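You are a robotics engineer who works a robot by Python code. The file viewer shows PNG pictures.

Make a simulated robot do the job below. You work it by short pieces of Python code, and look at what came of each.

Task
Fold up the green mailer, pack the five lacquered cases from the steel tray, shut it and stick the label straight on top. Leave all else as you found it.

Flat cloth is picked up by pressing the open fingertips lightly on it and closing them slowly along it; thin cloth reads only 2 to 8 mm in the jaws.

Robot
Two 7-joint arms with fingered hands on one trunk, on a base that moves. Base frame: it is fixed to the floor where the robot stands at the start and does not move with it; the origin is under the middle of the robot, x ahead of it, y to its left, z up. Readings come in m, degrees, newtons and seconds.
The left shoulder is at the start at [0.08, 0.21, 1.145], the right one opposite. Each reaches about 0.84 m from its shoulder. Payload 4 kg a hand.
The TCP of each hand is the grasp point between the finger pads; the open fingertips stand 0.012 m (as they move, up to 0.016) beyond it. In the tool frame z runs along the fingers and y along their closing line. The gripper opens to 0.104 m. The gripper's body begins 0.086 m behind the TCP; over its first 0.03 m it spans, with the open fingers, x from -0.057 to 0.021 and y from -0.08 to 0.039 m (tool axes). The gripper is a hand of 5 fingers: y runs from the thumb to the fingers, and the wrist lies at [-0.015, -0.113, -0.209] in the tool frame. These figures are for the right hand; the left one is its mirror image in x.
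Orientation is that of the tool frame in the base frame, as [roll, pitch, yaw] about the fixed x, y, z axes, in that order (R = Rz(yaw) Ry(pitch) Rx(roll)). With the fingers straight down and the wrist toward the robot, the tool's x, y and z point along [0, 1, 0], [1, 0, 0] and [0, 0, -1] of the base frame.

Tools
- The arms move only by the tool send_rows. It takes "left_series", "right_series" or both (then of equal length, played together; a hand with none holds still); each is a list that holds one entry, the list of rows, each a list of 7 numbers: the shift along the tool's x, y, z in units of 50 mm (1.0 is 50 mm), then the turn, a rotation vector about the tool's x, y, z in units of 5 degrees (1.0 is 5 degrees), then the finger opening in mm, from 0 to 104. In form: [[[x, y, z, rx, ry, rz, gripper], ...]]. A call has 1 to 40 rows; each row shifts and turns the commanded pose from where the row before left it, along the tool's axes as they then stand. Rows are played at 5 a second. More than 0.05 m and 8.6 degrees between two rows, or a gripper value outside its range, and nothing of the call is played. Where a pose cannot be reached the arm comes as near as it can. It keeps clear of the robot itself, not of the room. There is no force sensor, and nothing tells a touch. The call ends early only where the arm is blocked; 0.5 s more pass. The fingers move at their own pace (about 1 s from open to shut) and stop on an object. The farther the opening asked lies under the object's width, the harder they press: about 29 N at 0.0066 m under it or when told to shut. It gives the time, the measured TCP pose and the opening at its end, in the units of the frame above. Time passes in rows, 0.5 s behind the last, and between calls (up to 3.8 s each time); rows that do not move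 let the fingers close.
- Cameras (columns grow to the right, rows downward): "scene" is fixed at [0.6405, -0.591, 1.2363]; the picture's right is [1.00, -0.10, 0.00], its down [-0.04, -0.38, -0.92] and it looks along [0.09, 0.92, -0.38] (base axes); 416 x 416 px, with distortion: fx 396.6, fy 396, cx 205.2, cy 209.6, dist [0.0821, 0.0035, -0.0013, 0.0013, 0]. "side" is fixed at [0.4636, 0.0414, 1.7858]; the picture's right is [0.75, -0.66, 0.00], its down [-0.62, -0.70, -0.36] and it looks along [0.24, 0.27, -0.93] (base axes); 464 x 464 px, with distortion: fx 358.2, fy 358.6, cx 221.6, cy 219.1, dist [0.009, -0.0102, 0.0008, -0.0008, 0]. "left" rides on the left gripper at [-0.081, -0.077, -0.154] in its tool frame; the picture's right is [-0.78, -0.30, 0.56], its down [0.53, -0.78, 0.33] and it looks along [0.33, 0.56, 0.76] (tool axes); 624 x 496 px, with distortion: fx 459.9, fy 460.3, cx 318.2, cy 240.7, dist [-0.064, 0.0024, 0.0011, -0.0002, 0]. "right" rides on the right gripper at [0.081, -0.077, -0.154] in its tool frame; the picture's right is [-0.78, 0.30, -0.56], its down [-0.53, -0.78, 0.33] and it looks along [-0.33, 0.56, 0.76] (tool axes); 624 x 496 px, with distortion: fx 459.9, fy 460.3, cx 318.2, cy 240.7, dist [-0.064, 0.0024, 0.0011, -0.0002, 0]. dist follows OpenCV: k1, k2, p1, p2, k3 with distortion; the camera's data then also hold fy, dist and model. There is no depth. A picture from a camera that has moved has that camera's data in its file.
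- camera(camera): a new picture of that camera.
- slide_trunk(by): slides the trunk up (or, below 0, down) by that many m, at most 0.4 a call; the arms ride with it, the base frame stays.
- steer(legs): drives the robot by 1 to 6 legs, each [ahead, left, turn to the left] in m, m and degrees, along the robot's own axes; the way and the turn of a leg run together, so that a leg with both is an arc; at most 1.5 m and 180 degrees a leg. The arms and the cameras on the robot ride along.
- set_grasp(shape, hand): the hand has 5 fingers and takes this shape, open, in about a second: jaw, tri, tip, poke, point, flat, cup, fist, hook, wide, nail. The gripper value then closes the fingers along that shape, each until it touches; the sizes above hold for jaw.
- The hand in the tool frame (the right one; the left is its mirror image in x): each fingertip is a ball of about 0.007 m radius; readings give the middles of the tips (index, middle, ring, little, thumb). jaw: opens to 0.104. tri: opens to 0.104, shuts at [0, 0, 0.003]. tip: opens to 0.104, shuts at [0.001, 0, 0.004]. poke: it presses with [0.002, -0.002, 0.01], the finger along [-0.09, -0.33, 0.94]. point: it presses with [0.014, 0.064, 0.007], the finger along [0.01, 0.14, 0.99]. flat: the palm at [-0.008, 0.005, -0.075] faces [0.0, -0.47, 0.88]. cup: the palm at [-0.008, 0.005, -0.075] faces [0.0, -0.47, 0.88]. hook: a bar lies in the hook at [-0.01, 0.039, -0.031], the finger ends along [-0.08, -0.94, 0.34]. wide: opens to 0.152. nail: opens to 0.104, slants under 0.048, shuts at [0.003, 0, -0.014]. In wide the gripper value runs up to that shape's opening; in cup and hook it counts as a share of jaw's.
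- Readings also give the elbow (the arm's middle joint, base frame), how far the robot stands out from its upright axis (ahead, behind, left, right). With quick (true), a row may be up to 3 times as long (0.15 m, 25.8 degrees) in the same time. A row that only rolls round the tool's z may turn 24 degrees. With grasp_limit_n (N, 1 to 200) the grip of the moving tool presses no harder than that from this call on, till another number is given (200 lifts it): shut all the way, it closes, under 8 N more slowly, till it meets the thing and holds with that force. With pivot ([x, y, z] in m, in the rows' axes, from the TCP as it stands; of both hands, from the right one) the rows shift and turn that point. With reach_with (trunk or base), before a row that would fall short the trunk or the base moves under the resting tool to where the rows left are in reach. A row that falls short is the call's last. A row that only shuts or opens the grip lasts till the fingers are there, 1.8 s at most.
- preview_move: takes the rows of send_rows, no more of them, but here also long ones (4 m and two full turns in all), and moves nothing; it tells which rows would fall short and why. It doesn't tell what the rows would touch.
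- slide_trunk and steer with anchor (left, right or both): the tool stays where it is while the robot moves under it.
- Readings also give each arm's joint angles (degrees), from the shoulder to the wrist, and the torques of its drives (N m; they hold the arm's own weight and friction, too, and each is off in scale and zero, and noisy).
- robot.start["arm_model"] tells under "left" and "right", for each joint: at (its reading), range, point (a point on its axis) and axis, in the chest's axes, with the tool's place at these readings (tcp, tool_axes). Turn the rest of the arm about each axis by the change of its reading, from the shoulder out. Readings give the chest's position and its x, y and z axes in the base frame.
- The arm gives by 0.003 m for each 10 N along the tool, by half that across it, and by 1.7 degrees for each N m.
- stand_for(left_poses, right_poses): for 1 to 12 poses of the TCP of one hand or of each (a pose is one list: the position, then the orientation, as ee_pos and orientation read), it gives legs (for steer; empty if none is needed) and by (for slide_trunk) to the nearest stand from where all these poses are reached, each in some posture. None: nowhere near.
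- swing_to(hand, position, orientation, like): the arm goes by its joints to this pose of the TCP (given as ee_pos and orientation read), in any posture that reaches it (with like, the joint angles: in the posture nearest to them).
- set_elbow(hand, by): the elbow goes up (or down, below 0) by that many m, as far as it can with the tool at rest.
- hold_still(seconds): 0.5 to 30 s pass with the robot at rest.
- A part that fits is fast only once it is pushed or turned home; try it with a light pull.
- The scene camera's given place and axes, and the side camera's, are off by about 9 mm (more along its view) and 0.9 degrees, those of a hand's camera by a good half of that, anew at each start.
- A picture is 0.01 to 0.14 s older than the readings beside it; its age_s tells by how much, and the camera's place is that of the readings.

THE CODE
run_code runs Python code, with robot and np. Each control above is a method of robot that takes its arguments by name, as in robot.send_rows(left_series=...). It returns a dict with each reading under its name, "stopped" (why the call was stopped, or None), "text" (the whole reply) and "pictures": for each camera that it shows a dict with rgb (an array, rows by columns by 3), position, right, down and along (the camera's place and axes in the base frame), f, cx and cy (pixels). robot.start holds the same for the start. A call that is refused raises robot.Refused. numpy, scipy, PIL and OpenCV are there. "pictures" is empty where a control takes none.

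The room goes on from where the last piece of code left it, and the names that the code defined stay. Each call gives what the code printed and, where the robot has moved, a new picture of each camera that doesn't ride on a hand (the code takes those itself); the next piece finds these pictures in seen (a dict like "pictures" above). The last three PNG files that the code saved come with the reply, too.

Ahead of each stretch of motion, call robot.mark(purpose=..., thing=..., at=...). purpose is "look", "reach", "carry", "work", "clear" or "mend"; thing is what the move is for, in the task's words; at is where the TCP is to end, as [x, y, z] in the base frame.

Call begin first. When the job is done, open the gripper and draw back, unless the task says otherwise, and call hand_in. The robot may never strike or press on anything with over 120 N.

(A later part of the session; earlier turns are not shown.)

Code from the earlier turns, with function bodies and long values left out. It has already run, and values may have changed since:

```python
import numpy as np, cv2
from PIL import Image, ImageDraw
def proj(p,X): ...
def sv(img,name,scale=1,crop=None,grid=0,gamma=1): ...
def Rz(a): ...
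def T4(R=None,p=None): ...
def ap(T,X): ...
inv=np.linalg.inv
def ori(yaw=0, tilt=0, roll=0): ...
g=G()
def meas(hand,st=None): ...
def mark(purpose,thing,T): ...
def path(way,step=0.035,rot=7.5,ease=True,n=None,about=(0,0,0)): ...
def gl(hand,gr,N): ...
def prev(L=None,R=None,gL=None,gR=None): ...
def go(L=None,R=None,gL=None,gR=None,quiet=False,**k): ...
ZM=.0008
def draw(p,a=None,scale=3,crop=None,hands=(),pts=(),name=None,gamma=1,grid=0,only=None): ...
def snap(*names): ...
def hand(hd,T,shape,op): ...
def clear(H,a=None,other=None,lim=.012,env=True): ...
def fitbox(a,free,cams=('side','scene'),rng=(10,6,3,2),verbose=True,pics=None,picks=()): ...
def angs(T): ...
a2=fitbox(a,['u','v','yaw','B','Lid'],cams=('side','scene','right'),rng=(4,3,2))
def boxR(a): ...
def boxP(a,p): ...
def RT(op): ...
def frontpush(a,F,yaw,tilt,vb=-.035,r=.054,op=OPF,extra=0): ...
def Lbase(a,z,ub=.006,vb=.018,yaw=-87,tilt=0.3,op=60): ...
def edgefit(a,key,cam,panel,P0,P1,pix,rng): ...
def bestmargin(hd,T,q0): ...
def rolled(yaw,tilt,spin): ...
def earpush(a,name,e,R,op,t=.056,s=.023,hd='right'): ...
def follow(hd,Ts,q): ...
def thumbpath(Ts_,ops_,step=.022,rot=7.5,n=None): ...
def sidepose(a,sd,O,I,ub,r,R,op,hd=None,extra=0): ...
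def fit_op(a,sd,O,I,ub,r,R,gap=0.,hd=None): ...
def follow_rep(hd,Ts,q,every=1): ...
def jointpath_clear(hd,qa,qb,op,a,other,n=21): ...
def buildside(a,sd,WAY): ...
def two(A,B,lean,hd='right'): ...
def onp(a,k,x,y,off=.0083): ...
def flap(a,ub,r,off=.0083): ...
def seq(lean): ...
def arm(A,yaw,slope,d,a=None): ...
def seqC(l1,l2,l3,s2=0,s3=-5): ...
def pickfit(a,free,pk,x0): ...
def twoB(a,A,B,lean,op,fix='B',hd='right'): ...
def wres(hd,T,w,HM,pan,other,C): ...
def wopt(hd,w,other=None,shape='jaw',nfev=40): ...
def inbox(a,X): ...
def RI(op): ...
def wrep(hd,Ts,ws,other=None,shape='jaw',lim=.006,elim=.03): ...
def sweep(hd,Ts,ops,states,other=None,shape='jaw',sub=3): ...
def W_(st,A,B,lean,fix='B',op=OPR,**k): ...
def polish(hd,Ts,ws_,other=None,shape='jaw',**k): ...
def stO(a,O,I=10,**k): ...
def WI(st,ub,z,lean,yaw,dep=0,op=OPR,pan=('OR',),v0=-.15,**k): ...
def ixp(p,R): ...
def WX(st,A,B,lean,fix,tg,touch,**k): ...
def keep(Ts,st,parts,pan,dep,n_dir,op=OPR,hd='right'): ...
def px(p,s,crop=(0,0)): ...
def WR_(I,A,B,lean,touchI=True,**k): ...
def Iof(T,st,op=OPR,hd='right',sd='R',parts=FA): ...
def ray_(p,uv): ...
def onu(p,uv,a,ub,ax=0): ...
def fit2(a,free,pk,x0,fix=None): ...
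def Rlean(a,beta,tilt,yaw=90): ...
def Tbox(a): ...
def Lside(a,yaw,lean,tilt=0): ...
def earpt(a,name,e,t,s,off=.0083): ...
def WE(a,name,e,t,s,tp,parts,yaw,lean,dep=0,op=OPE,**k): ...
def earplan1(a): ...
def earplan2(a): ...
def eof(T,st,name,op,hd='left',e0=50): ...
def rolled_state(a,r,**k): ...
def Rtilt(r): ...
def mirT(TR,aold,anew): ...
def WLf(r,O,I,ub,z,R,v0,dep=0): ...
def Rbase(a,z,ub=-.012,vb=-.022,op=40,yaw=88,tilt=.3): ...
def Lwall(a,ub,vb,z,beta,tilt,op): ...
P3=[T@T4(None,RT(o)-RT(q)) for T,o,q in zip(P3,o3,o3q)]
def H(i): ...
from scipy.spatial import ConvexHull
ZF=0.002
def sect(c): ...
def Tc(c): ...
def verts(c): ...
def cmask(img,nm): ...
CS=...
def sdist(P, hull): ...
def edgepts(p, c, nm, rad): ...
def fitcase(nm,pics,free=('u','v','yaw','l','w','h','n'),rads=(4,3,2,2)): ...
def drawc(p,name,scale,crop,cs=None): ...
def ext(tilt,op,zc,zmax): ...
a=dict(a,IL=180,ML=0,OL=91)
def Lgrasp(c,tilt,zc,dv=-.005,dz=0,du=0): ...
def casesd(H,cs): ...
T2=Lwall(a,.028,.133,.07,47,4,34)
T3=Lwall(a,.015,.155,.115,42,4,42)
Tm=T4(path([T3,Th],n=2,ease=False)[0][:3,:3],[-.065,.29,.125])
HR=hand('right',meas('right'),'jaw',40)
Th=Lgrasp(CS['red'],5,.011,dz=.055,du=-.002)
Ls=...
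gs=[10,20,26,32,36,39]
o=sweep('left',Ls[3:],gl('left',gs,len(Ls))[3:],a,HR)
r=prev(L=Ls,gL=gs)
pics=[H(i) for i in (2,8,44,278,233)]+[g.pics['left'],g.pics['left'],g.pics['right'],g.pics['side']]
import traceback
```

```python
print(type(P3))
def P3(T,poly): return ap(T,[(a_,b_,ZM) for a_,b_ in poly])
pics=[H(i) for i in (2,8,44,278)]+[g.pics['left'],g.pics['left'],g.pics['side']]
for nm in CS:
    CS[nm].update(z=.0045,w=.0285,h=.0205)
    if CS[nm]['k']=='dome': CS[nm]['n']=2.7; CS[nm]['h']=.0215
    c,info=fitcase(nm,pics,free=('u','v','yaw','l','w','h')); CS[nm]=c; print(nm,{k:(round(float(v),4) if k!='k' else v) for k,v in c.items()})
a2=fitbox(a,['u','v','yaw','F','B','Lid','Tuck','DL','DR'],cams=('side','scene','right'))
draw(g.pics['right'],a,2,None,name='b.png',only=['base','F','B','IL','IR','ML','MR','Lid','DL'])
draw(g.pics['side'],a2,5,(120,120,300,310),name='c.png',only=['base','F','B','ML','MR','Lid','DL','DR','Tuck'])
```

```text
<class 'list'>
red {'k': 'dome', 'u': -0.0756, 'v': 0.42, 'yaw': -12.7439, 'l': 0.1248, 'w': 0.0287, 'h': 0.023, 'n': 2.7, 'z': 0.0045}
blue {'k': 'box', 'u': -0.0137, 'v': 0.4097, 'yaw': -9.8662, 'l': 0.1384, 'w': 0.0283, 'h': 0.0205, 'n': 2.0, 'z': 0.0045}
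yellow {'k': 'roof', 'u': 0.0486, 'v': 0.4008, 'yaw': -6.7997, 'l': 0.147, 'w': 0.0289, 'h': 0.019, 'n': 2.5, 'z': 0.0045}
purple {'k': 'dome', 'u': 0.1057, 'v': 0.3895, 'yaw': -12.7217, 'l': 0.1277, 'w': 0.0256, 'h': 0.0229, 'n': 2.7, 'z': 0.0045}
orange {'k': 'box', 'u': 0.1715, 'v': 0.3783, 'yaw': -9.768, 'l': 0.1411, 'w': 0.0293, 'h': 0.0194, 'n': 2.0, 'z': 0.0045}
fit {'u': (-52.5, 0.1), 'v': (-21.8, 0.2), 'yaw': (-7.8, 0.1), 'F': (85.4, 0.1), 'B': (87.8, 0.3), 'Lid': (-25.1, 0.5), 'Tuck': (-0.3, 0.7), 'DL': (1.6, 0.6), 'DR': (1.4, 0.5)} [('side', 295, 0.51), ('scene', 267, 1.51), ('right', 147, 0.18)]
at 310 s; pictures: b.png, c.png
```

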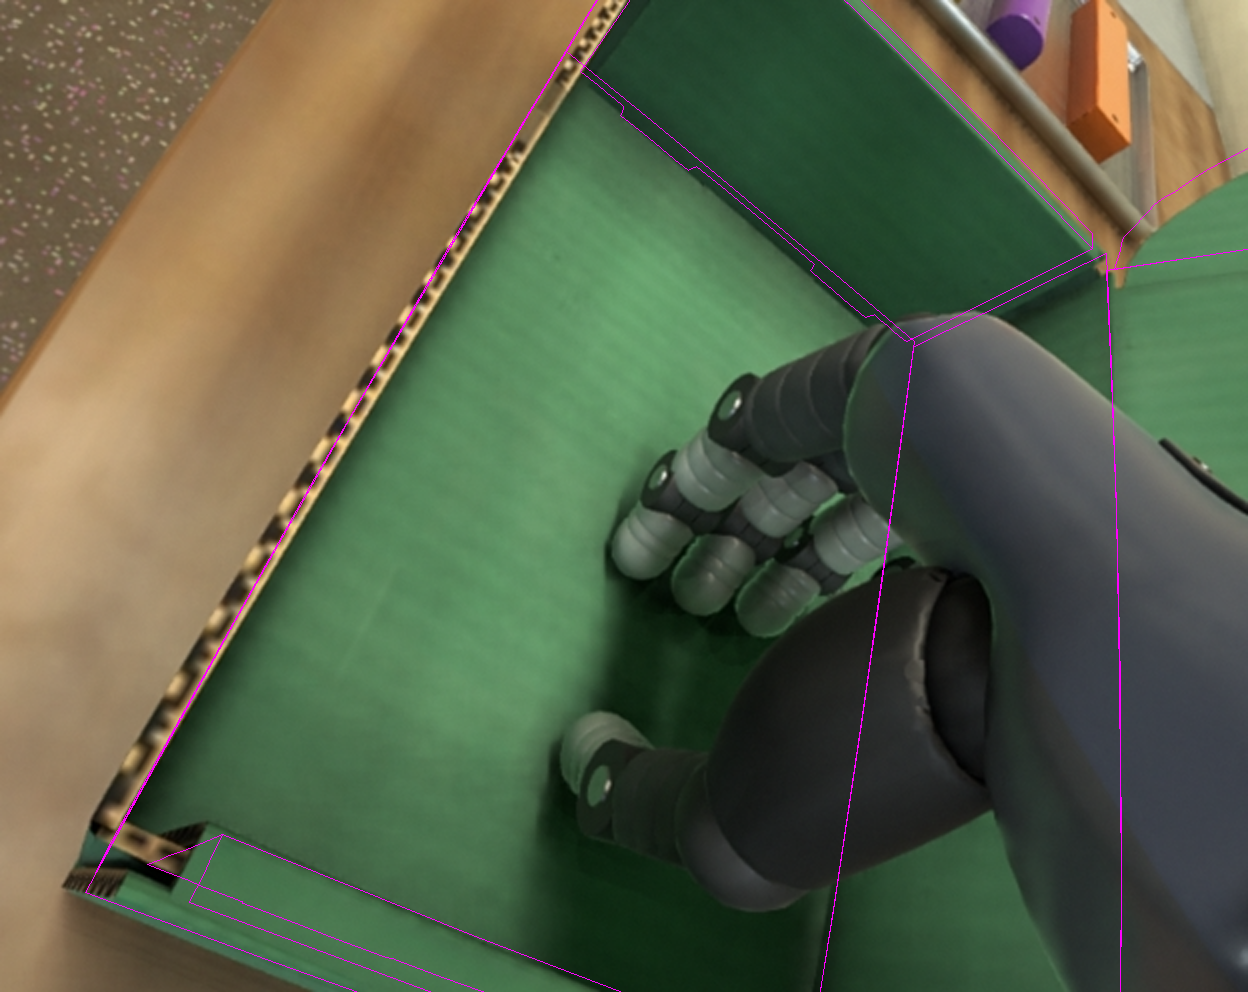

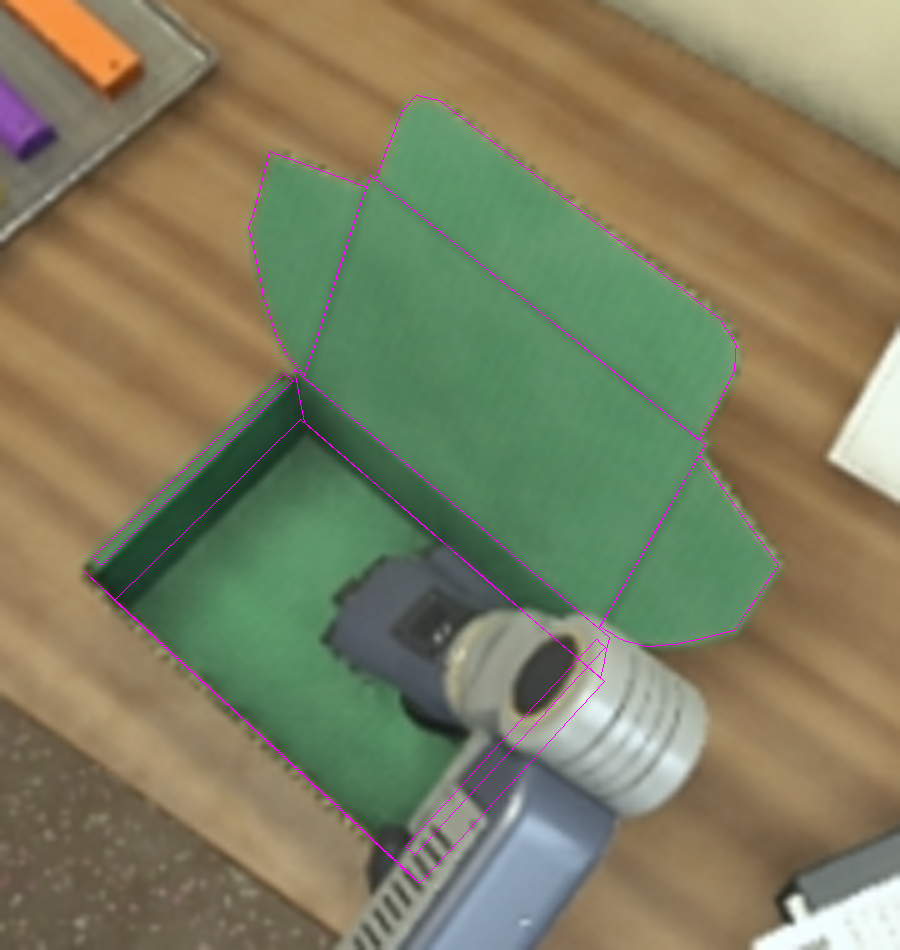

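```python
a=dict(a,u=-.053,v=-.0208,yaw=-7.6,F=85.4,B=87.5,Lid=-24.8,Tuck=-.5,DL=1.5,DR=1.5)
def camat(hd,T):
    p=dict(g.pics[hd]); D=T@inv(meas(hd)); p['position']=ap(D,p['position'])
    for k in('right','down','along'): p[k]=D[:3,:3]@p[k]
    return p
def visible(hd,T,op,X):
    p=camat(hd,T); uv=proj(p,X); Hs=hand(hd,T,'jaw',op); k=Hs[2]!='cam'; Y=Hs[0][k]-p['position']; Rr=Hs[1][k]
    D=X-p['position']; dist=np.linalg.norm(D,axis=1); D=D/dist[:,None]; tt=D@Y.T; pd=np.sqrt(np.maximum((Y*Y).sum(1)[None]-tt*tt,0))
    occ=((pd<Rr[None]+.003)&(tt>0)&(tt<dist[:,None])).any(1)
    return (uv[:,0]>5)&(uv[:,0]<619)&(uv[:,1]>5)&(uv[:,1]<491)&~occ
Xb=np.array([boxP(a,[u_,v_,z_]) for u_ in np.linspace(-.075,.075,5) for v_ in np.linspace(-.11,.11,6) for z_ in (.02,.069)])
def Lplace(ub,vb,zb,yaw,tilt,zc,dv=-.005,du=0):
    c=dict(u=0,v=0,z=0,yaw=0); D=Lgrasp(c,tilt,zc,dv,0,du); return T4(boxR(a)@Rz(yaw),boxP(a,[ub,vb,zb]))@D
PL=[Lplace(0,-.055,.0015+dz,-90,5,.011) for dz in(0,.1)]+[Lplace(u_,.03,.0015+dz,0,t_,.013) for u_,t_ in((.025,10),(-.03,0)) for dz in(0,.1)]
HLs=[hand('left',T,'jaw',30) for T in PL]; HLall=(np.vstack([h[0] for h in HLs]),np.concatenate([h[1] for h in HLs]),np.concatenate([h[2] for h in HLs]))
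res_=[]
for u_ in(-.04,.0,.04):
  for v_ in(-.20,-.24):
    for z_ in(.14,.18,.22):
      for yw in(20,35,50,65):
        for tl in(-5,5,15):
            T=T4(ori(yw,tl),[u_,v_,z_]); vis=visible('right',T,40,Xb).mean()
            if vis<.9: continue
            c=clear(hand('right',T,'jaw',40),a,HLall,lim=.025)
            if c: continue
            p=camat('right',T); res_.append((round(vis,2),u_,v_,z_,yw,tl,p['position'].round(2)))
res_.sort(key=lambda r:-r[0]); print(len(res_))
for r_ in res_[:25]: print(r_)
```

```text
13
(np.float64(1.0), -0.04, -0.2, 0.22, 65, 5, array([-0.15, -0.25,  0.37]))
(np.float64(0.98), -0.04, -0.2, 0.14, 65, 15, array([-0.16, -0.27,  0.27]))
(np.float64(0.98), -0.04, -0.2, 0.18, 65, 5, array([-0.15, -0.25,  0.33]))
(np.float64(0.98), -0.04, -0.2, 0.18, 65, 15, array([-0.16, -0.27,  0.31]))
(np.float64(0.98), -0.04, -0.24, 0.18, 65, 15, array([-0.16, -0.31,  0.31]))
(np.float64(0.98), -0.04, -0.24, 0.22, 65, 5, array([-0.15, -0.29,  0.37]))
(np.float64(0.98), -0.04, -0.24, 0.22, 65, 15, array([-0.16, -0.31,  0.35]))
(np.float64(0.97), -0.04, -0.2, 0.22, 65, -5, array([-0.14, -0.22,  0.38]))
(np.float64(0.95), -0.04, -0.2, 0.22, 50, -5, array([-0.14, -0.19,  0.38]))
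(np.float64(0.95), -0.04, -0.2, 0.22, 65, 15, array([-0.16, -0.27,  0.35]))
(np.float64(0.95), -0.04, -0.24, 0.14, 65, 15, array([-0.16, -0.31,  0.27]))
(np.float64(0.92), -0.04, -0.24, 0.18, 65, 5, array([-0.15, -0.29,  0.33]))
(np.float64(0.9), 0.0, -0.2, 0.22, 65, 5, array([-0.11, -0.25,  0.37]))
at 310 s; pictures: none, as the robot has not moved
```

```python
ZB=.0017
PLAN={'red':dict(ub=.002,vb=.062,zb=ZB,yaw=-90,tilt=0,zc=.0105),'orange':dict(ub=.025,vb=-.030,zb=ZB,yaw=0,tilt=10,zc=.0128),'blue':dict(ub=-.030,vb=-.030,zb=ZB,yaw=0,tilt=0,zc=.014),
      'yellow':dict(ub=.025,vb=-.027,zb=ZB+.0205,yaw=0,tilt=5,zc=.0105),'purple':dict(ub=-.030,vb=-.030,zb=ZB+.0205,yaw=0,tilt=0,zc=.0105)}
IN={}
HLs=[]
for nm,p_ in PLAN.items():
    T=Lplace(**p_); w_=CS[nm]['w']*1e3
    print(nm,'hold',clear(hand('left',T,'jaw',w_-1),a,lim=.008,env=False),casesd(hand('left',T,'jaw',w_-1),IN)); print('    open',clear(hand('left',T,'jaw',w_+6),a,lim=.008,env=False),casesd(hand('left',T,'jaw',w_+6),IN))
    P_=boxP(a,[p_['ub'],p_['vb'],p_['zb']]); IN[nm]=dict(CS[nm],u=P_[0],v=P_[1],z=P_[2],yaw=a['yaw']+p_['yaw'])
    HLs+=[hand('left',T4(None,[0,0,dz])@T,'jaw',30) for dz in(0,.04,.08)]
HLall=(np.vstack([h[0][::2] for h in HLs]),np.concatenate([h[1][::2] for h in HLs]),np.concatenate([h[2][::2] for h in HLs]))
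res_=[]
for u_ in(-.08,-.04,.0):
  for v_ in(-.24,-.27,-.3):
    for z_ in(.15,.18,.22):
      for yw in(50,65,80):
        for tl in(5,15,25):
            T=T4(ori(yw,tl),[u_,v_,z_]); vis=visible('right',T,40,Xb).mean()
            if vis<.95: continue
            c=clear(hand('right',T,'jaw',40),a,HLall,lim=.025)
            if c: continue
            p=camat('right',T); res_.append((round(vis,2),u_,v_,z_,yw,tl,p['position'].round(2)))
res_.sort(key=lambda r:(-r[0],-r[2])); print(len(res_))
for r_ in res_[:20]: print(r_)
```

```text
red hold {'base': ('i3', 3.1), 'ML': ('t0', 3.1), 'IL': ('t0', 2.5)} {}
    open {'base': ('i3', 3.1), 'eFL': ('t2', 7.6), 'OL': ('t0', 7.5), 'ML': ('t0', 1.6), 'IL': ('t0', 1.0)} {}
orange hold {'base': ('t3', 2.4), 'B': ('m1', 1.7), 'Lid': ('m1', 4.3)} {}
    open {'base': ('t3', 1.8), 'B': ('m1', -0.2), 'Lid': ('m1', 2.3)} {}
blue hold {'base': ('i3', 6.7), 'F': ('t0', 4.5)} {'orange': ('m2', 0.2)}
    open {'base': ('i3', 6.7), 'F': ('t0', 3.0)} {'orange': ('m2', -1.2)}
yellow hold {'B': ('m1', 0.3), 'Lid': ('m1', 0.1)} {'orange': ('t3', 5.0)}
    open {'B': ('m2', -1.8), 'Lid': ('m2', -1.8)} {'orange': ('t3', 7.0), 'blue': ('t3', 10.8)}
purple hold {'F': ('t2', 7.9)} {'blue': ('m3', 4.3), 'yellow': ('m2', 4.0)}
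    open {'F': ('t2', 5.9)} {'blue': ('i3', 6.2), 'yellow': ('m2', 2.2)}
106
(np.float64(1.0), -0.08, -0.24, 0.15, 65, 25, array([-0.21, -0.33,  0.26]))
(np.float64(1.0), -0.08, -0.24, 0.18, 65, 15, array([-0.2 , -0.31,  0.31]))
(np.float64(1.0), -0.08, -0.24, 0.18, 65, 25, array([-0.21, -0.33,  0.29]))
(np.float64(1.0), -0.08, -0.24, 0.22, 50, 15, array([-0.22, -0.27,  0.35]))
(np.float64(1.0), -0.08, -0.24, 0.22, 65, 5, array([-0.19, -0.29,  0.37]))
(np.float64(1.0), -0.08, -0.24, 0.22, 65, 15, array([-0.2 , -0.31,  0.35]))
(np.float64(1.0), -0.08, -0.24, 0.22, 65, 25, array([-0.21, -0.33,  0.33]))
(np.float64(1.0), -0.08, -0.24, 0.22, 80, 15, array([-0.18, -0.34,  0.35]))
(np.float64(1.0), -0.08, -0.24, 0.22, 80, 25, array([-0.19, -0.36,  0.33]))
(np.float64(1.0), -0.04, -0.24, 0.15, 80, 25, array([-0.15, -0.36,  0.26]))
(np.float64(1.0), -0.04, -0.24, 0.18, 80, 15, array([-0.14, -0.34,  0.31]))
(np.float64(1.0), -0.04, -0.24, 0.18, 80, 25, array([-0.15, -0.36,  0.29]))
(np.float64(1.0), -0.04, -0.24, 0.22, 80, 5, array([-0.14, -0.31,  0.37]))
(np.float64(1.0), -0.04, -0.24, 0.22, 80, 15, array([-0.14, -0.34,  0.35]))
(np.float64(1.0), -0.04, -0.24, 0.22, 80, 25, array([-0.15, -0.36,  0.33]))
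(np.float64(1.0), 0.0, -0.24, 0.22, 80, 5, array([-0.1 , -0.31,  0.37]))
(np.float64(1.0), -0.08, -0.27, 0.15, 65, 25, array([-0.21, -0.36,  0.26]))
(np.float64(1.0), -0.08, -0.27, 0.18, 65, 15, array([-0.2 , -0.34,  0.31]))
(np.float64(1.0), -0.08, -0.27, 0.18, 65, 25, array([-0.21, -0.36,  0.29]))
(np.float64(1.0), -0.08, -0.27, 0.22, 65, 15, array([-0.2 , -0.34,  0.35]))
at 310 s; pictures: none, as the robot has not moved
```

```python
RP=T4(ori(68,15),[-.07,-.245,.18])
R0_=g.cmd['right']
Rs=[T4(None,[0,0,.012])@R0_]+path([T4(None,[0,0,.012])@R0_,T4(None,[0,0,.06])@R0_,T4(ori(78,4),[-.068,-.095,.115]),RP],step=.035)
Tg=Lgrasp(CS['red'],0,.0105); Tg0=Lgrasp(CS['red'],0,.0105,du=-.0015)
Ls=path([g.cmd['left'],Lgrasp(CS['red'],1,.0105,dz=.02,du=-.002),Tg0],n=6)+[Tg0,Tg,Tg,Tg,Tg,Tg]
gs=[39]*7+[33,28,20,12,12]
print(len(Rs),len(Ls),[casesd(hand('left',T,'jaw',39),CS) for T in Ls[3:7]])
o=sweep('right',Rs[1:],40,a)
r=prev(L=Ls,R=Rs,gL=gs)
if 'short' not in r['text']:
    mark('reach','red case',Tg)
    go(L=Ls,R=Rs,gL=gs,grasp_limit_n=14)
    snap()
    drawc(g.pics['left'],'a.png',2,None)
    a2=fitbox(a,['u','v','yaw','F','B','Lid'],cams=('side','scene','right'))
    draw(g.pics['right'],a2,2,None,name='b.png',only=['base','F','B','IL','IR','ML','MR','Lid','DL','DR','Tuck'])
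```

```text
11 12 [{'red': ('m3', 8.0), 'blue': ('m3', 11.4)}, {'red': ('i3', 4.8), 'blue': ('m2', 4.3)}, {'red': ('i3', 4.1), 'blue': ('m2', 1.9)}, {'red': ('i3', 4.1), 'blue': ('m2', 1.9)}]
{'table': ('i3', 17.0, 0)}
preview: every row is in reach
left fingertips at the last pose, as now bent (base frame): [[0.502, 0.729, 0.834], [0.502, 0.746, 0.834], [0.502, 0.763, 0.838], [0.504, 0.778, 0.85], [0.448, 0.735, 0.835]]
right fingertips at the last pose, as now bent (base frame): [[0.629, 0.119, 1.005], [0.646, 0.117, 1.005], [0.663, 0.116, 1.009], [0.677, 0.112, 1.021], [0.627, 0.073, 0.994]]
t 313.8 stopped None chest [-0.558  0.004  0.392]
left tcp [-0.0759  0.4147  0.0181] err [ 0.8 -0.5 -0.4] [-0.1  0.1 -0. ] gap 0.0253 q [81.9, 39.2, -65.9, 84.9, 53.1, -67.7, -28.5] elbow [-0.471  0.399  0.156]
   tips [[-0.0573, 0.404, 0.0147], [-0.0528, 0.4206, 0.0152], [-0.0519, 0.4366, 0.0186], [-0.0481, 0.4533, 0.0301], [-0.0941, 0.4168, 0.016]]
   tool tips [[-0.0063, 0.0205, 0.0034], [0.0109, 0.0213, 0.0028], [0.0267, 0.0186, -0.0006], [0.0438, 0.0186, -0.0121], [-0.0019, -0.0182, 0.0021]] tau [-0.11, 8.31, 2.96, 4.32, 0.22, 0.42, -0.01]
right tcp [-0.0692 -0.2448  0.1798] err [ 0.8  0.2 -0.2] [-0.3 -0.2  0.1] gap 0.0403 q [29.2, 41.8, -1.5, 85.7, 61.6, -115.6, -61.8] elbow [-0.32  -0.299  0.154]
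   tips [[-0.0643, -0.2181, 0.1836], [-0.0493, -0.2236, 0.1835], [-0.0335, -0.23, 0.1867], [-0.021, -0.2361, 0.1989], [-0.0785, -0.2694, 0.1697]]
   tool tips [[0.0054, 0.0267, 0.0031], [-0.0106, 0.0271, 0.0034], [-0.0276, 0.0278, 0.0004], [-0.0416, 0.03, -0.0116], [-0.0004, -0.028, 0.003]] tau [0.41, 12.66, 0.7, 4.3, 0.92, 0.61, -0.16]
fit {'u': (-53.4, 0.2), 'v': (-24.3, 0.1), 'yaw': (-7.6, 0.1), 'F': (85.7, 0.2), 'B': (87.6, 0.3), 'Lid': (-24.7, 0.4)} [('side', 445, 0.91), ('scene', 336, 1.02), ('right', 334, 0.36)]
at 314 s; pictures: scene, side, a.png, b.png
```

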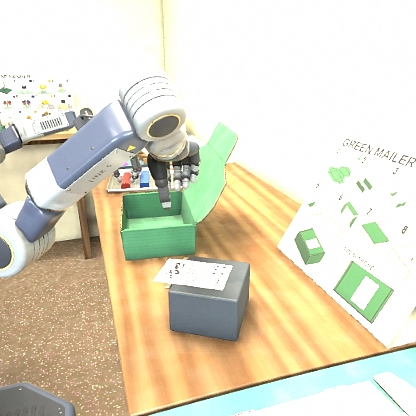

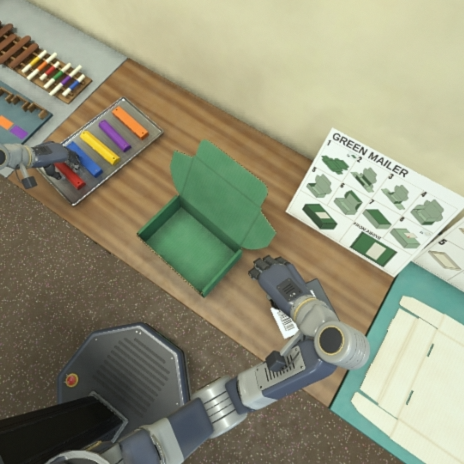

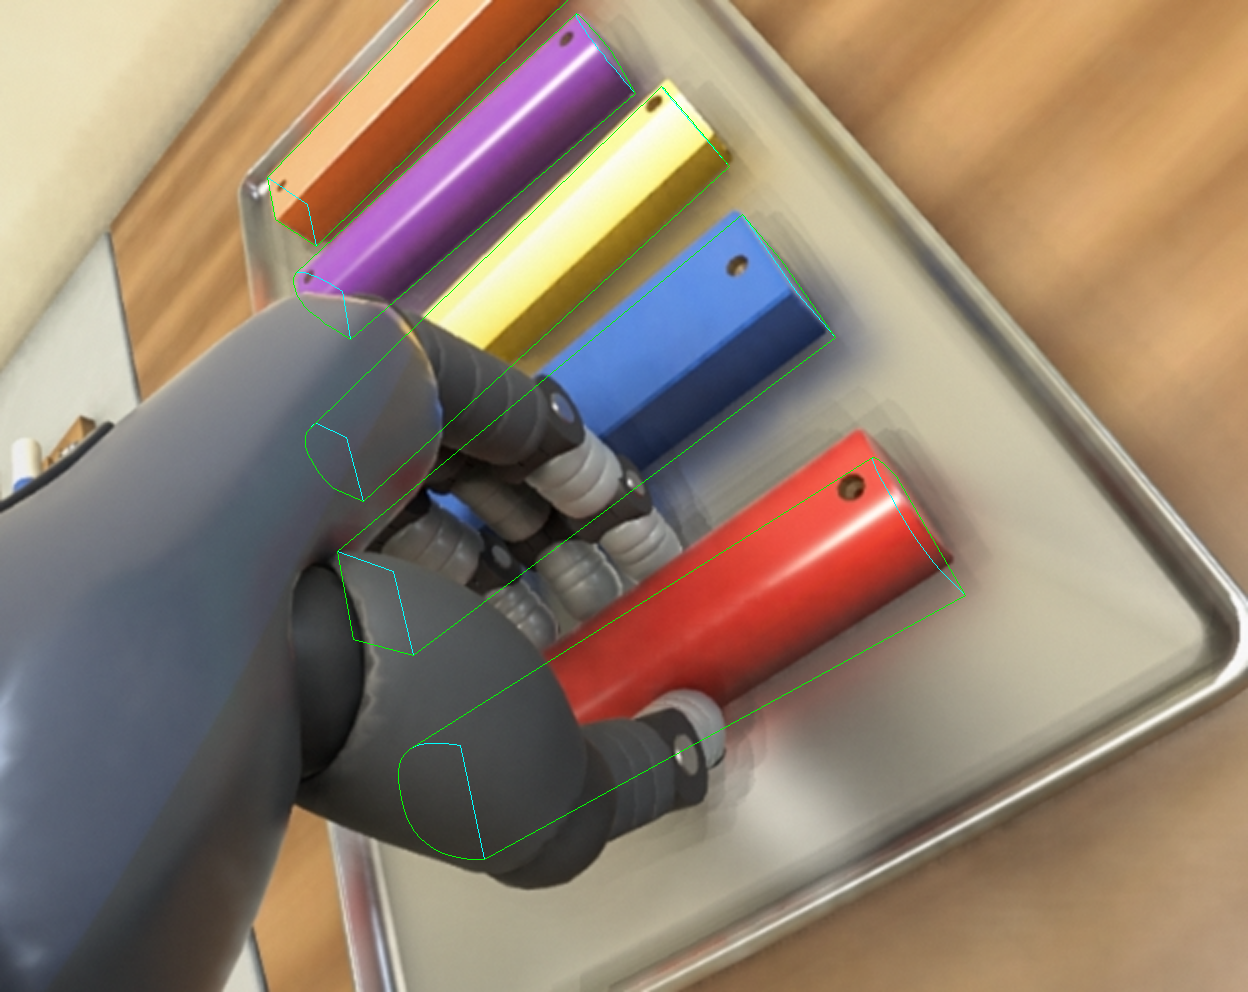

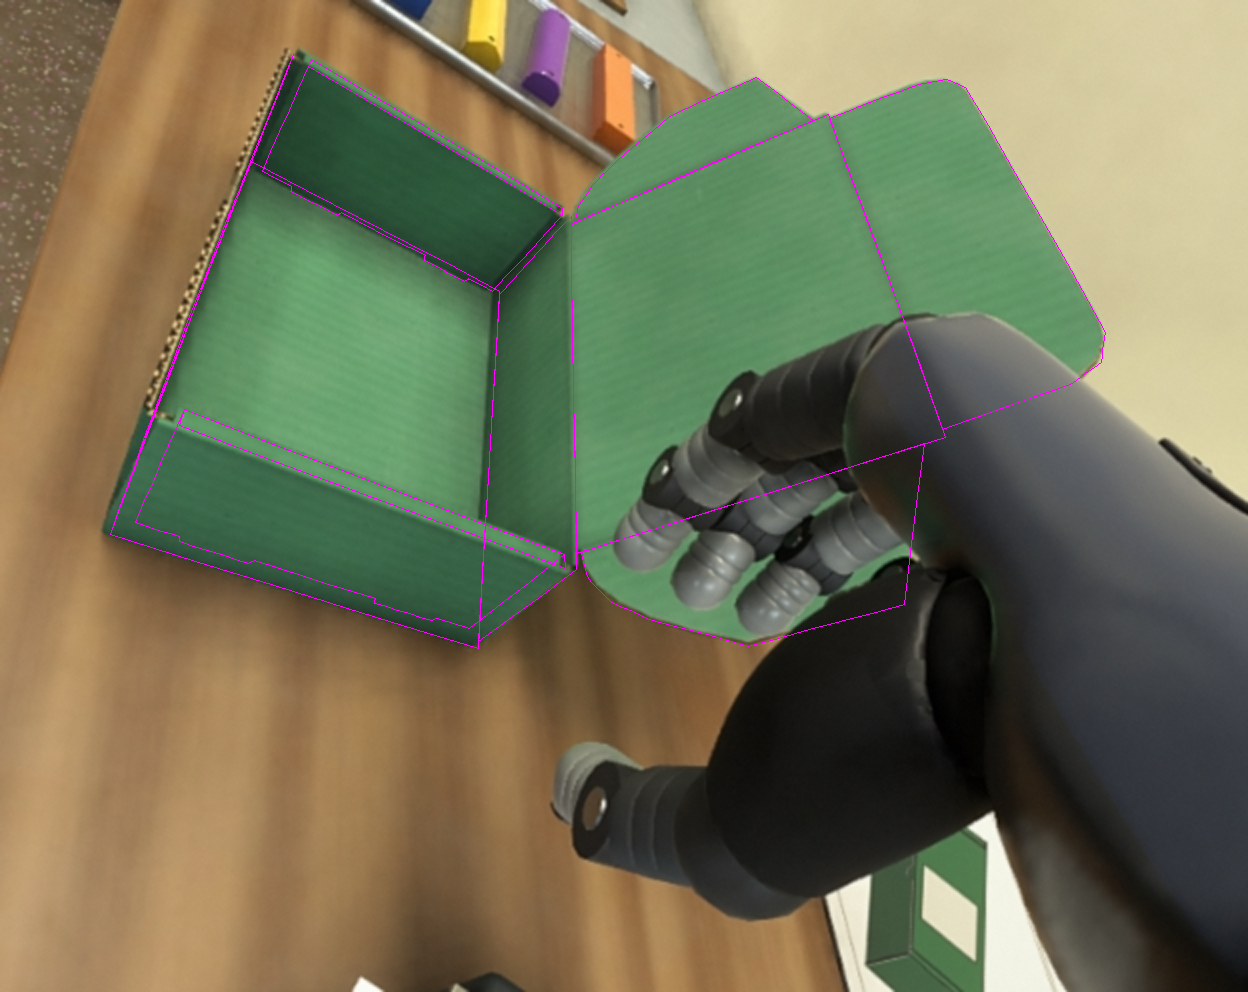

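```python
a=dict(a2,v=a2['v']+.0012)
def inhand(nm,free=('u','v','yaw'),rads=(12,8,4,3,2)):
    c,info=fitcase(nm,[g.pics['left']],free=free,rads=rads); print(nm,'in hand',{k:round(float(c[k]),4) for k in('u','v','z','yaw')},info)
    return c,inv(meas('left'))@Tc(c)
c,D=inhand('red'); CS['red']=c; g.D=D; print(D.round(4))
drawc(g.pics['left'],'a.png',2,(200,150,520,450),{'red':c})
def Lput(ub,vb,zb,yaw,D=None,**k): return T4(boxR(a)@Rz(yaw),boxP(a,[ub,vb,zb]))@inv(g.D if D is None else D)
def up(T,dz,du=0,dv=0): return T4(None,[du,dv,dz])@T
Tp=Lput(.002,.060,ZB,-90); print(angs(Tp),clear(hand('left',Tp,'jaw',26),a,lim=.008,env=False),clear(hand('left',Tp,'jaw',34),a,lim=.008,env=False))
T0=g.cmd['left']; Th=up(Tp,.082)
mid=path([T0,Th],n=4,ease=False)
way=[T0,up(T0,.03),T4(mid[0][:3,:3],[-.074,.36,.092]),T4(mid[2][:3,:3],[-.055,.15,.115]),Th]
Ls=path(way,step=.04,rot=7.5)
def casesweep(Ts,nm,others):
    S=sect(CS[nm]); c=CS[nm]; V=np.array([[x,y,z] for x,z in S[::max(1,len(S)//6)].tolist()+[S[-1].tolist()] for y in np.linspace(-c['l']/2,c['l']/2,15)]); out={}
    for i,T in enumerate(Ts):
        Hc=(ap(T@g.D,V),np.zeros(len(V)),np.array(['case']*len(V))); cc=clear(Hc,a,lim=.012,env=False); cc.update(casesd(Hc,others))
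        for k,v in cc.items():
            if k not in out or v[1]<out[k][1]: out[k]=(*v,i)
    print('case',out); return out
casesweep(Ls,'red',{k:v for k,v in CS.items() if k!='red'})
sweep('left',Ls[2:],26,a,hand('right',meas('right'),'jaw',40)); print(len(Ls),[T[:3,3].round(3).tolist() for T in Ls])
r=prev(L=Ls+path([Th,Tp]))
```

```text
red in hand {'u': -0.0719, 'v': 0.4198, 'z': 0.0045, 'yaw': -9.6424} [(191, 0.24)]
[[ 0.0542  0.9985 -0.0017  0.0059]
 [ 0.9985 -0.0542 -0.0017  0.0028]
 [-0.0018 -0.0016 -1.      0.0136]
 [ 0.      0.      0.      1.    ]]
(-101, 0, 0) {'base': ('m3', 2.7), 'ML': ('t0', 2.4), 'IL': ('t0', 1.9)} {'base': ('m3', 2.7), 'eFL': ('t2', 7.2), 'OL': ('t0', 6.7), 'ML': ('t0', 1.0), 'IL': ('t0', 0.2)}
case {}
{}
19 [[-0.077, 0.415, 0.035], [-0.077, 0.411, 0.061], [-0.075, 0.377, 0.086], [-0.073, 0.341, 0.096], [-0.069, 0.301, 0.103], [-0.065, 0.258, 0.108], [-0.061, 0.215, 0.112], [-0.057, 0.179, 0.114], [-0.055, 0.152, 0.115], [-0.054, 0.133, 0.115], [-0.053, 0.115, 0.115], [-0.052, 0.098, 0.114], [-0.051, 0.082, 0.113], [-0.05, 0.068, 0.112], [-0.05, 0.057, 0.11], [-0.049, 0.048, 0.107], [-0.049, 0.042, 0.103], [-0.049, 0.04, 0.099], [-0.049, 0.04, 0.097]]
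preview: every row is in reach
left fingertips at the last pose, as now bent (base frame): [[0.582, 0.354, 0.831], [0.599, 0.355, 0.832], [0.615, 0.359, 0.835], [0.631, 0.359, 0.847], [0.585, 0.394, 0.833]]
at 314 s; pictures: scene, side, a.png
```

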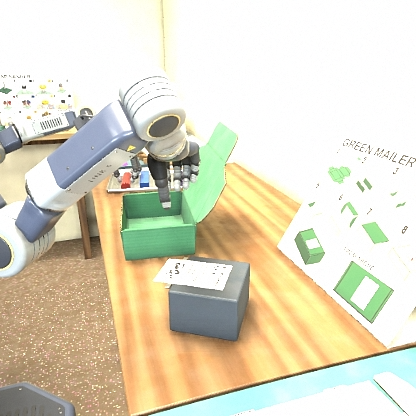

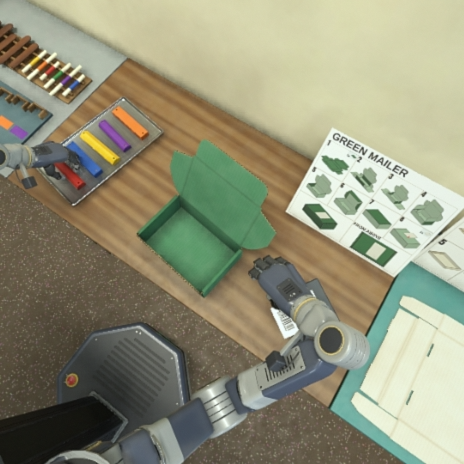

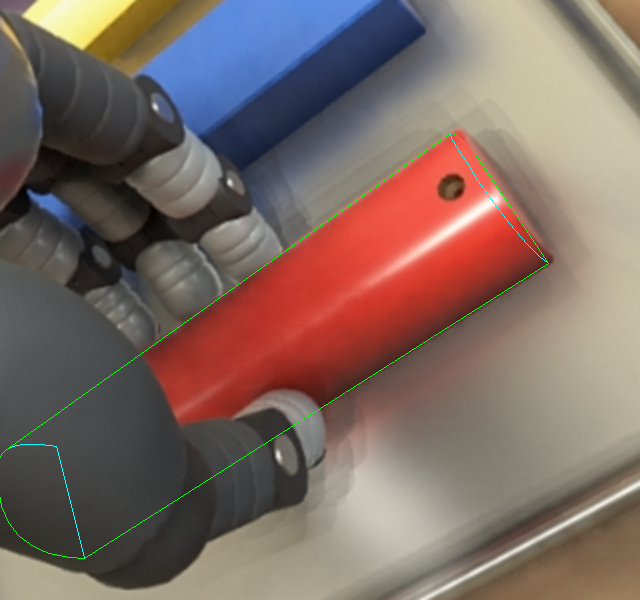

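```python
way=[T0,up(T0,.03),T4(mid[0][:3,:3],[-.074,.34,.092]),T4(mid[1][:3,:3],[-.064,.215,.112]),T4(mid[2][:3,:3],[-.055,.11,.112]),Th]
Ls=path(way,step=.04,rot=7.5); print(len(Ls))
o=casesweep(Ls,'red',{k:v for k,v in CS.items() if k!='red'})
mark('carry','red case',Tp)
go(L=Ls)
snap()
def heldc(nm):
    T=meas('left')@g.D; return dict(CS[nm],u=T[0,3],v=T[1,3],z=T[2,3],yaw=np.degrees(np.arctan2(T[1,0],T[0,0])))
def both(cam,name,scale,crop,cs,only=('base','F','B','IL','IR','ML','MR','Lid')):
    p=g.pics[cam]; im=draw(p,a,scale,crop,only=only); d=ImageDraw.Draw(im); x0,y0=crop[:2] if crop else (0,0)
    for nm,c in cs.items():
        uv=(proj(p,verts(c))-[x0,y0]+.5)*scale-.5
        if (uv<-5e3).any(): continue
        n=len(uv)//2
        for Q in (uv[:n],uv[n:]): d.line([tuple(q) for q in Q]+[tuple(Q[0])],fill=(0,255,255))
        Q=uv[ConvexHull(uv).vertices]; d.line([tuple(q) for q in Q]+[tuple(Q[0])],fill=(255,255,255))
    im.save(name)
both('left','a.png',2,None,{'red':heldc('red')}); both('right','b.png',3,(30,0,330,330),{'red':heldc('red')})
```

```text
20
case {}
t 318.3 stopped None chest [-0.557  0.002  0.393]
left tcp [-0.0486  0.0392  0.0962] err [ 0.1 -0.8 -1.1] [-0.1 -0.1  0.1] gap 0.0122 q [22.7, 61.4, -63.5, 67.6, 86.4, -84.2, -64.6] elbow [-0.248  0.327  0.239]
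   tips [[-0.057, 0.0276, 0.0919], [-0.04, 0.0243, 0.0926], [-0.0236, 0.0211, 0.0961], [-0.0095, 0.0157, 0.1079], [-0.0465, 0.0524, 0.0939]]
   tool tips [[-0.0061, 0.0129, 0.0043], [0.0112, 0.013, 0.0036], [0.0279, 0.0132, 0.0001], [0.0428, 0.0158, -0.0117], [-0.0004, -0.0134, 0.0023]] tau [-0.47, 12.75, 4.3, 3.03, 0.73, 0.42, -0.03]
at 318 s; pictures: scene, side, a.png, b.png
```

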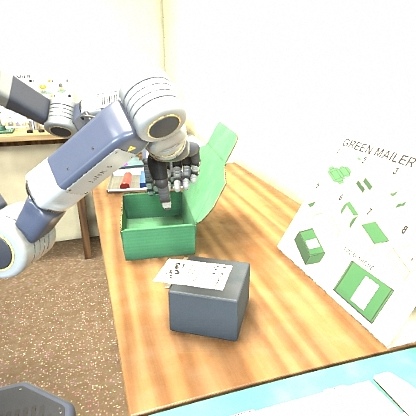

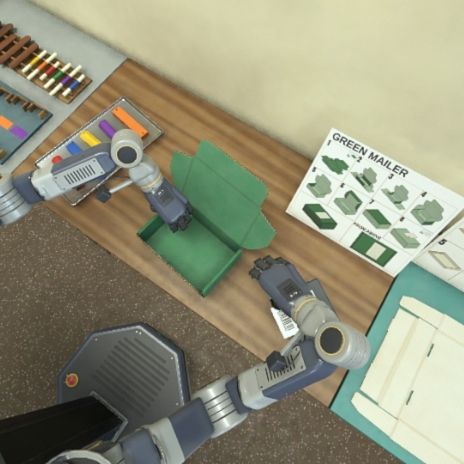

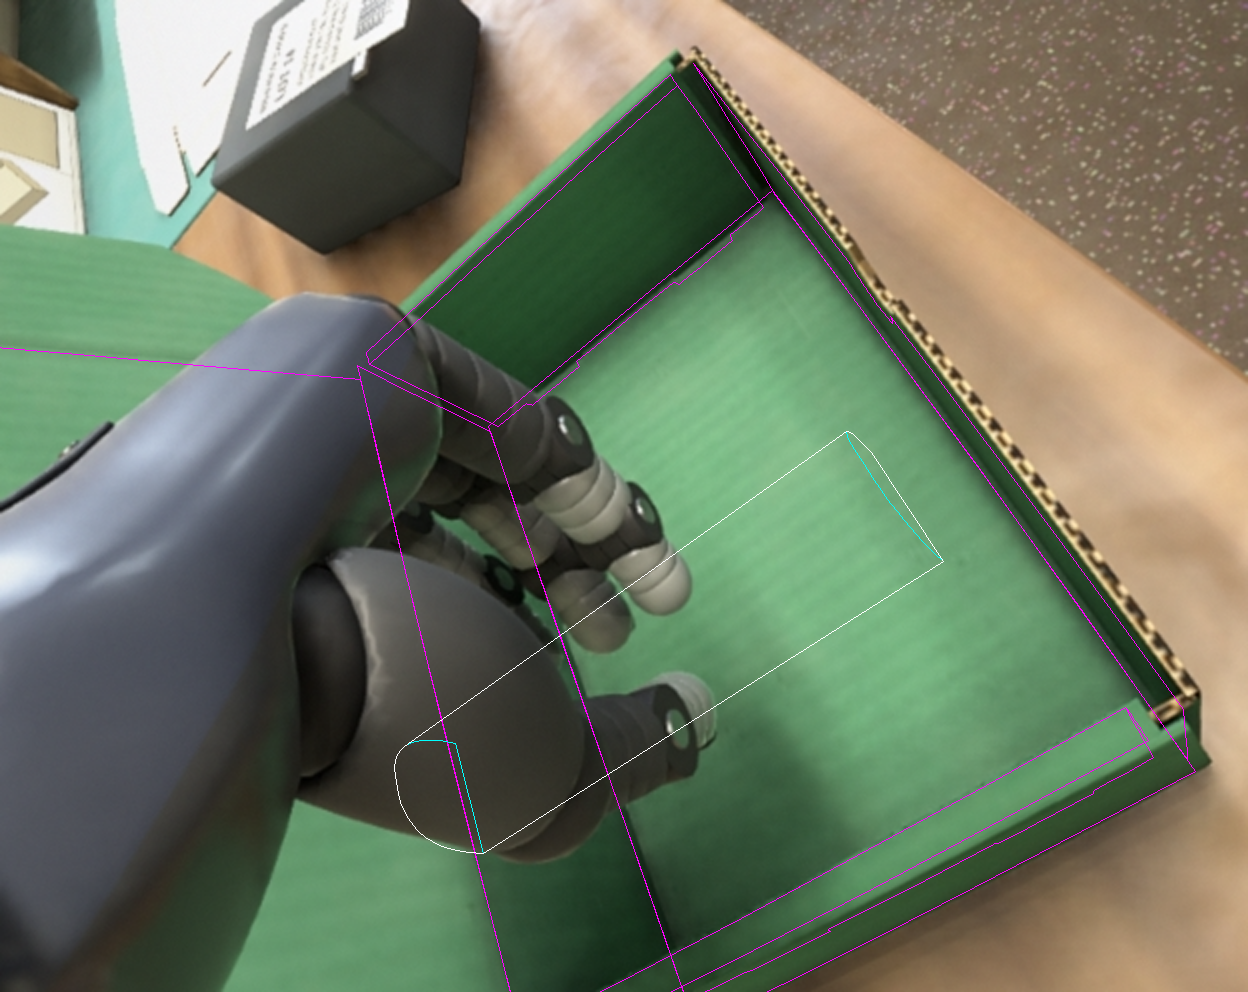

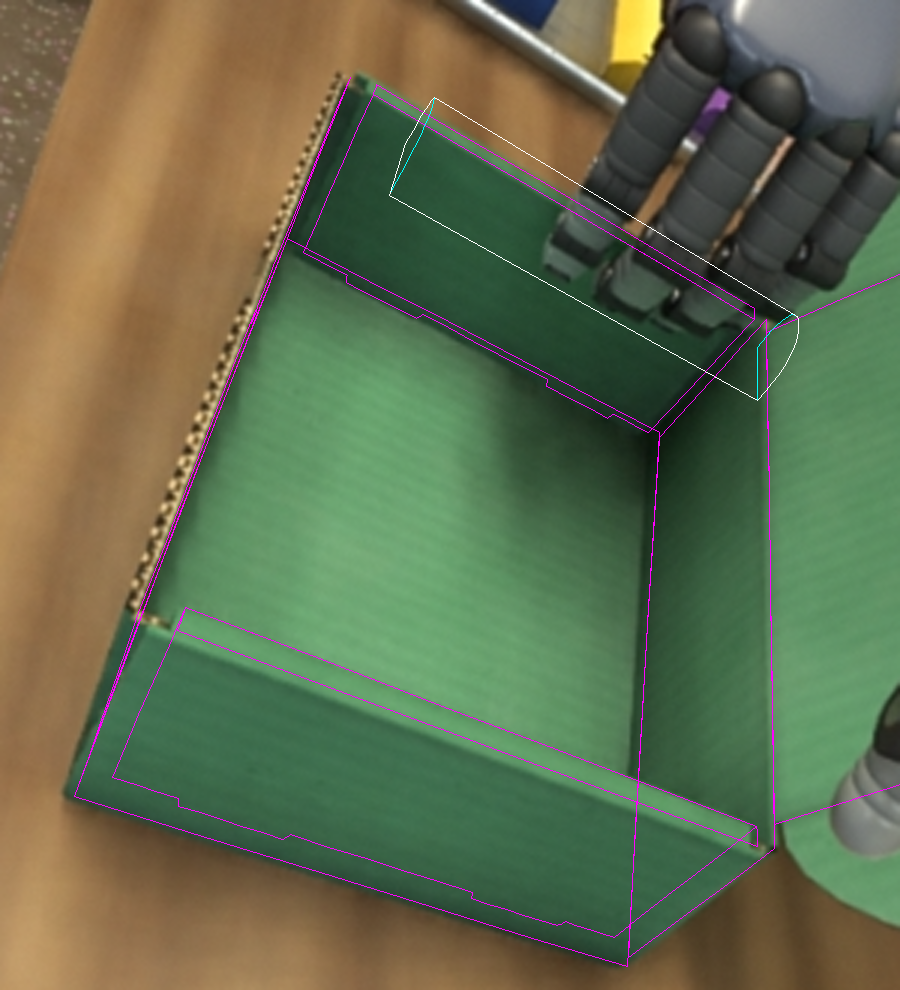

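```python
drawc(g.pics['side'],'a.png',7,(20,90,150,220))
drawc(g.pics['scene'],'b.png',9,(90,140,190,220))
sv(H(len(g.hist)-5)['rgb'],'c.png',8,(150,0,350,90)) if g.hist[-5][0]=='right' else None
print([h[0] for h in g.hist[-8:]])
```

```text
['side', 'scene', 'left', 'right', 'side', 'scene', 'left', 'right']
at 318 s; pictures: a.png, b.png, c.png
```

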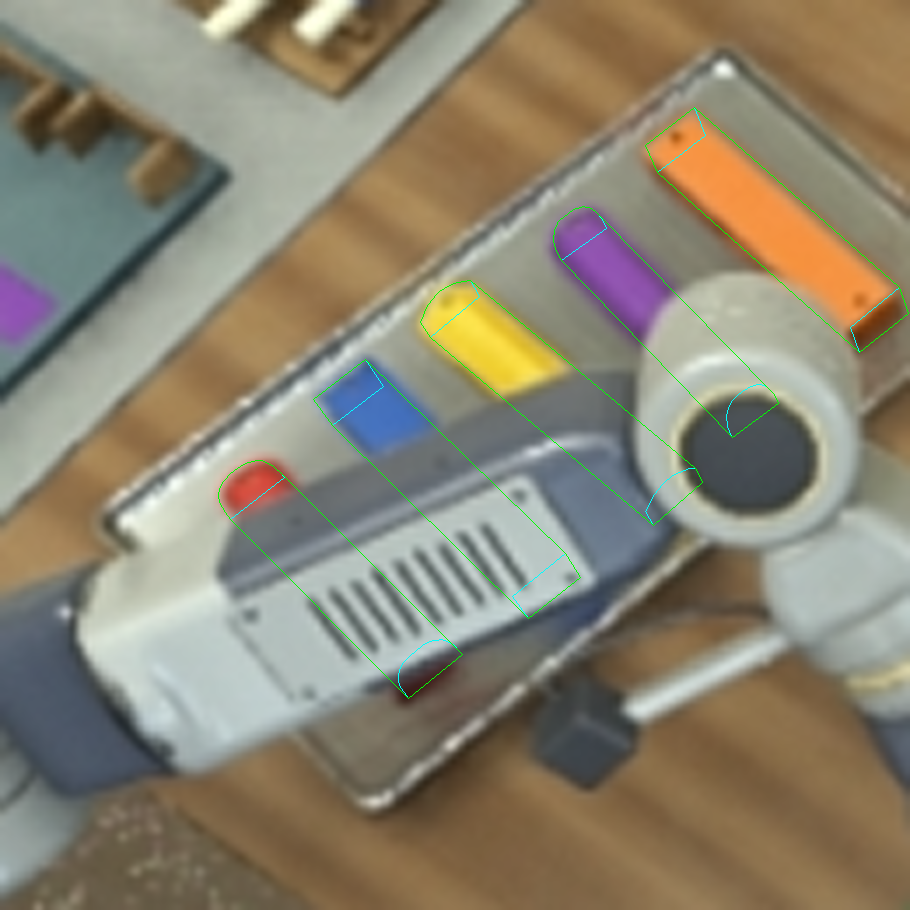

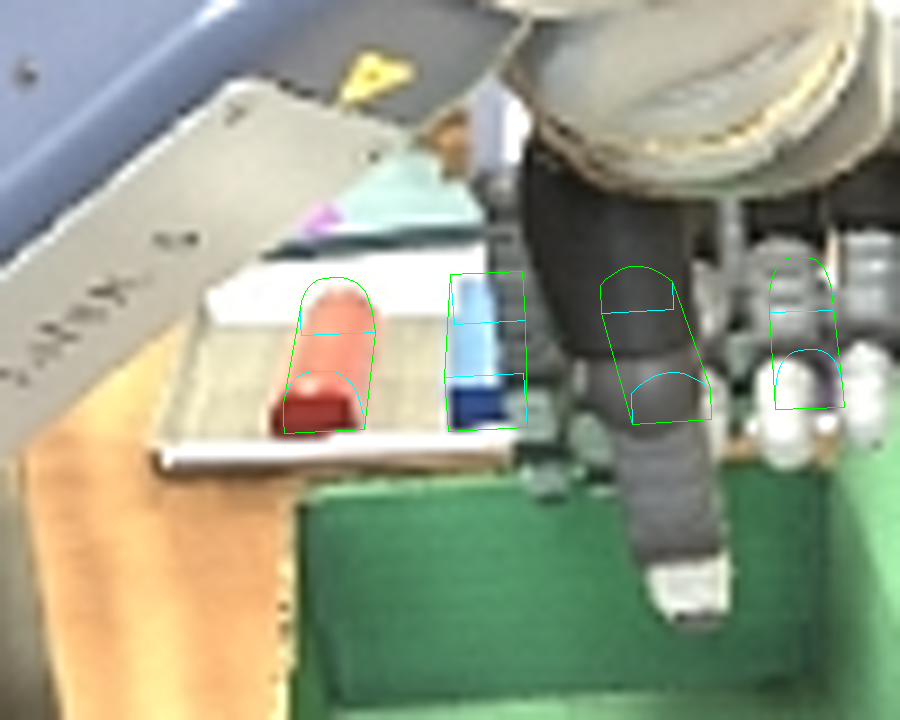

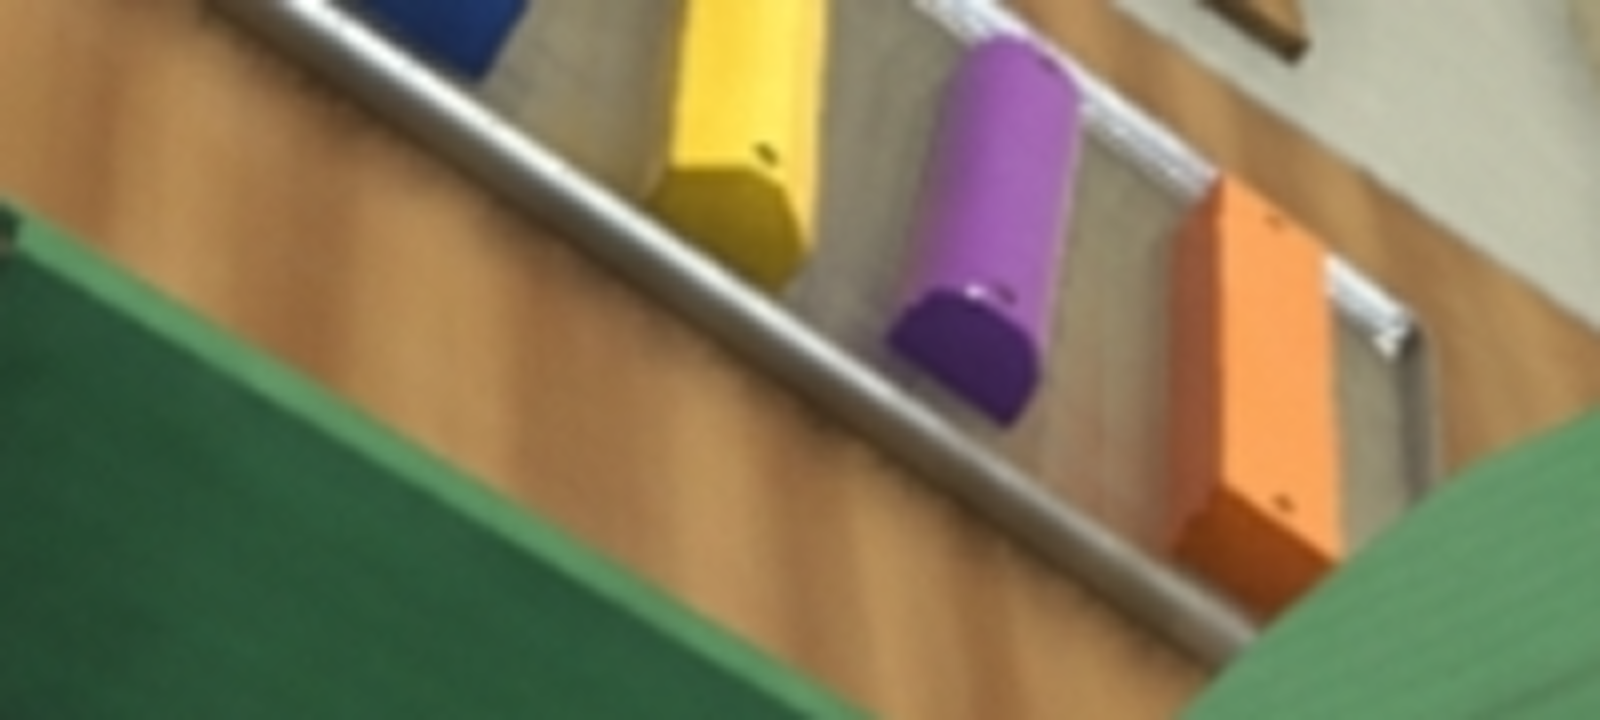

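```python
def endview(p,c,sgn=-1,res=.0001):
    xs=np.arange(-.025,.025,res); zs=np.arange(.032,-.010,-res); X,Z=np.meshgrid(xs,zs)
    P=ap(Tc(dict(c,z=0)),np.stack([X,np.full_like(X,sgn*c['l']/2),Z],-1)); uv=proj(p,P).astype(np.float32)
    im=cv2.remap((255*(p['rgb']/255.)**.7).astype(np.uint8),uv[...,0],uv[...,1],cv2.INTER_CUBIC)
    im=Image.fromarray(im); d=ImageDraw.Draw(im)
    for z in np.arange(-.005,.031,.005):
        r=(.032-z)/res; d.text((0,r-5),'%d'%round(z*1e3),fill=(0,255,255))
        for x in np.arange(-.02,.021,.005):
            cc=(x+.025)/res; d.line([(cc-2,r),(cc+2,r)],fill=(0,255,255)); d.line([(cc,r-2),(cc,r+2)],fill=(0,255,255))
    return np.array(im)
CR=dict(CS['red'],u=-.0756,v=.42,yaw=-12.74)
n_=len(g.hist)
rows=[[endview(H(44),CS['purple']),endview(H(44),CS['orange']),endview(H(82),CR)],
      [endview(H(n_-5),CS['purple']),endview(H(n_-5),CS['orange']),endview(H(n_-5),CS['yellow'])],
      [endview(H(n_-9),CS['purple']),endview(H(n_-9),CS['orange']),endview(H(233),CR)]]
print([g.hist[i][0] for i in (n_-5,n_-9)])
Image.fromarray(np.vstack([np.hstack(r) for r in rows])).save('a.png')
```

```text
['right', 'right']
at 318 s; pictures: a.png
```

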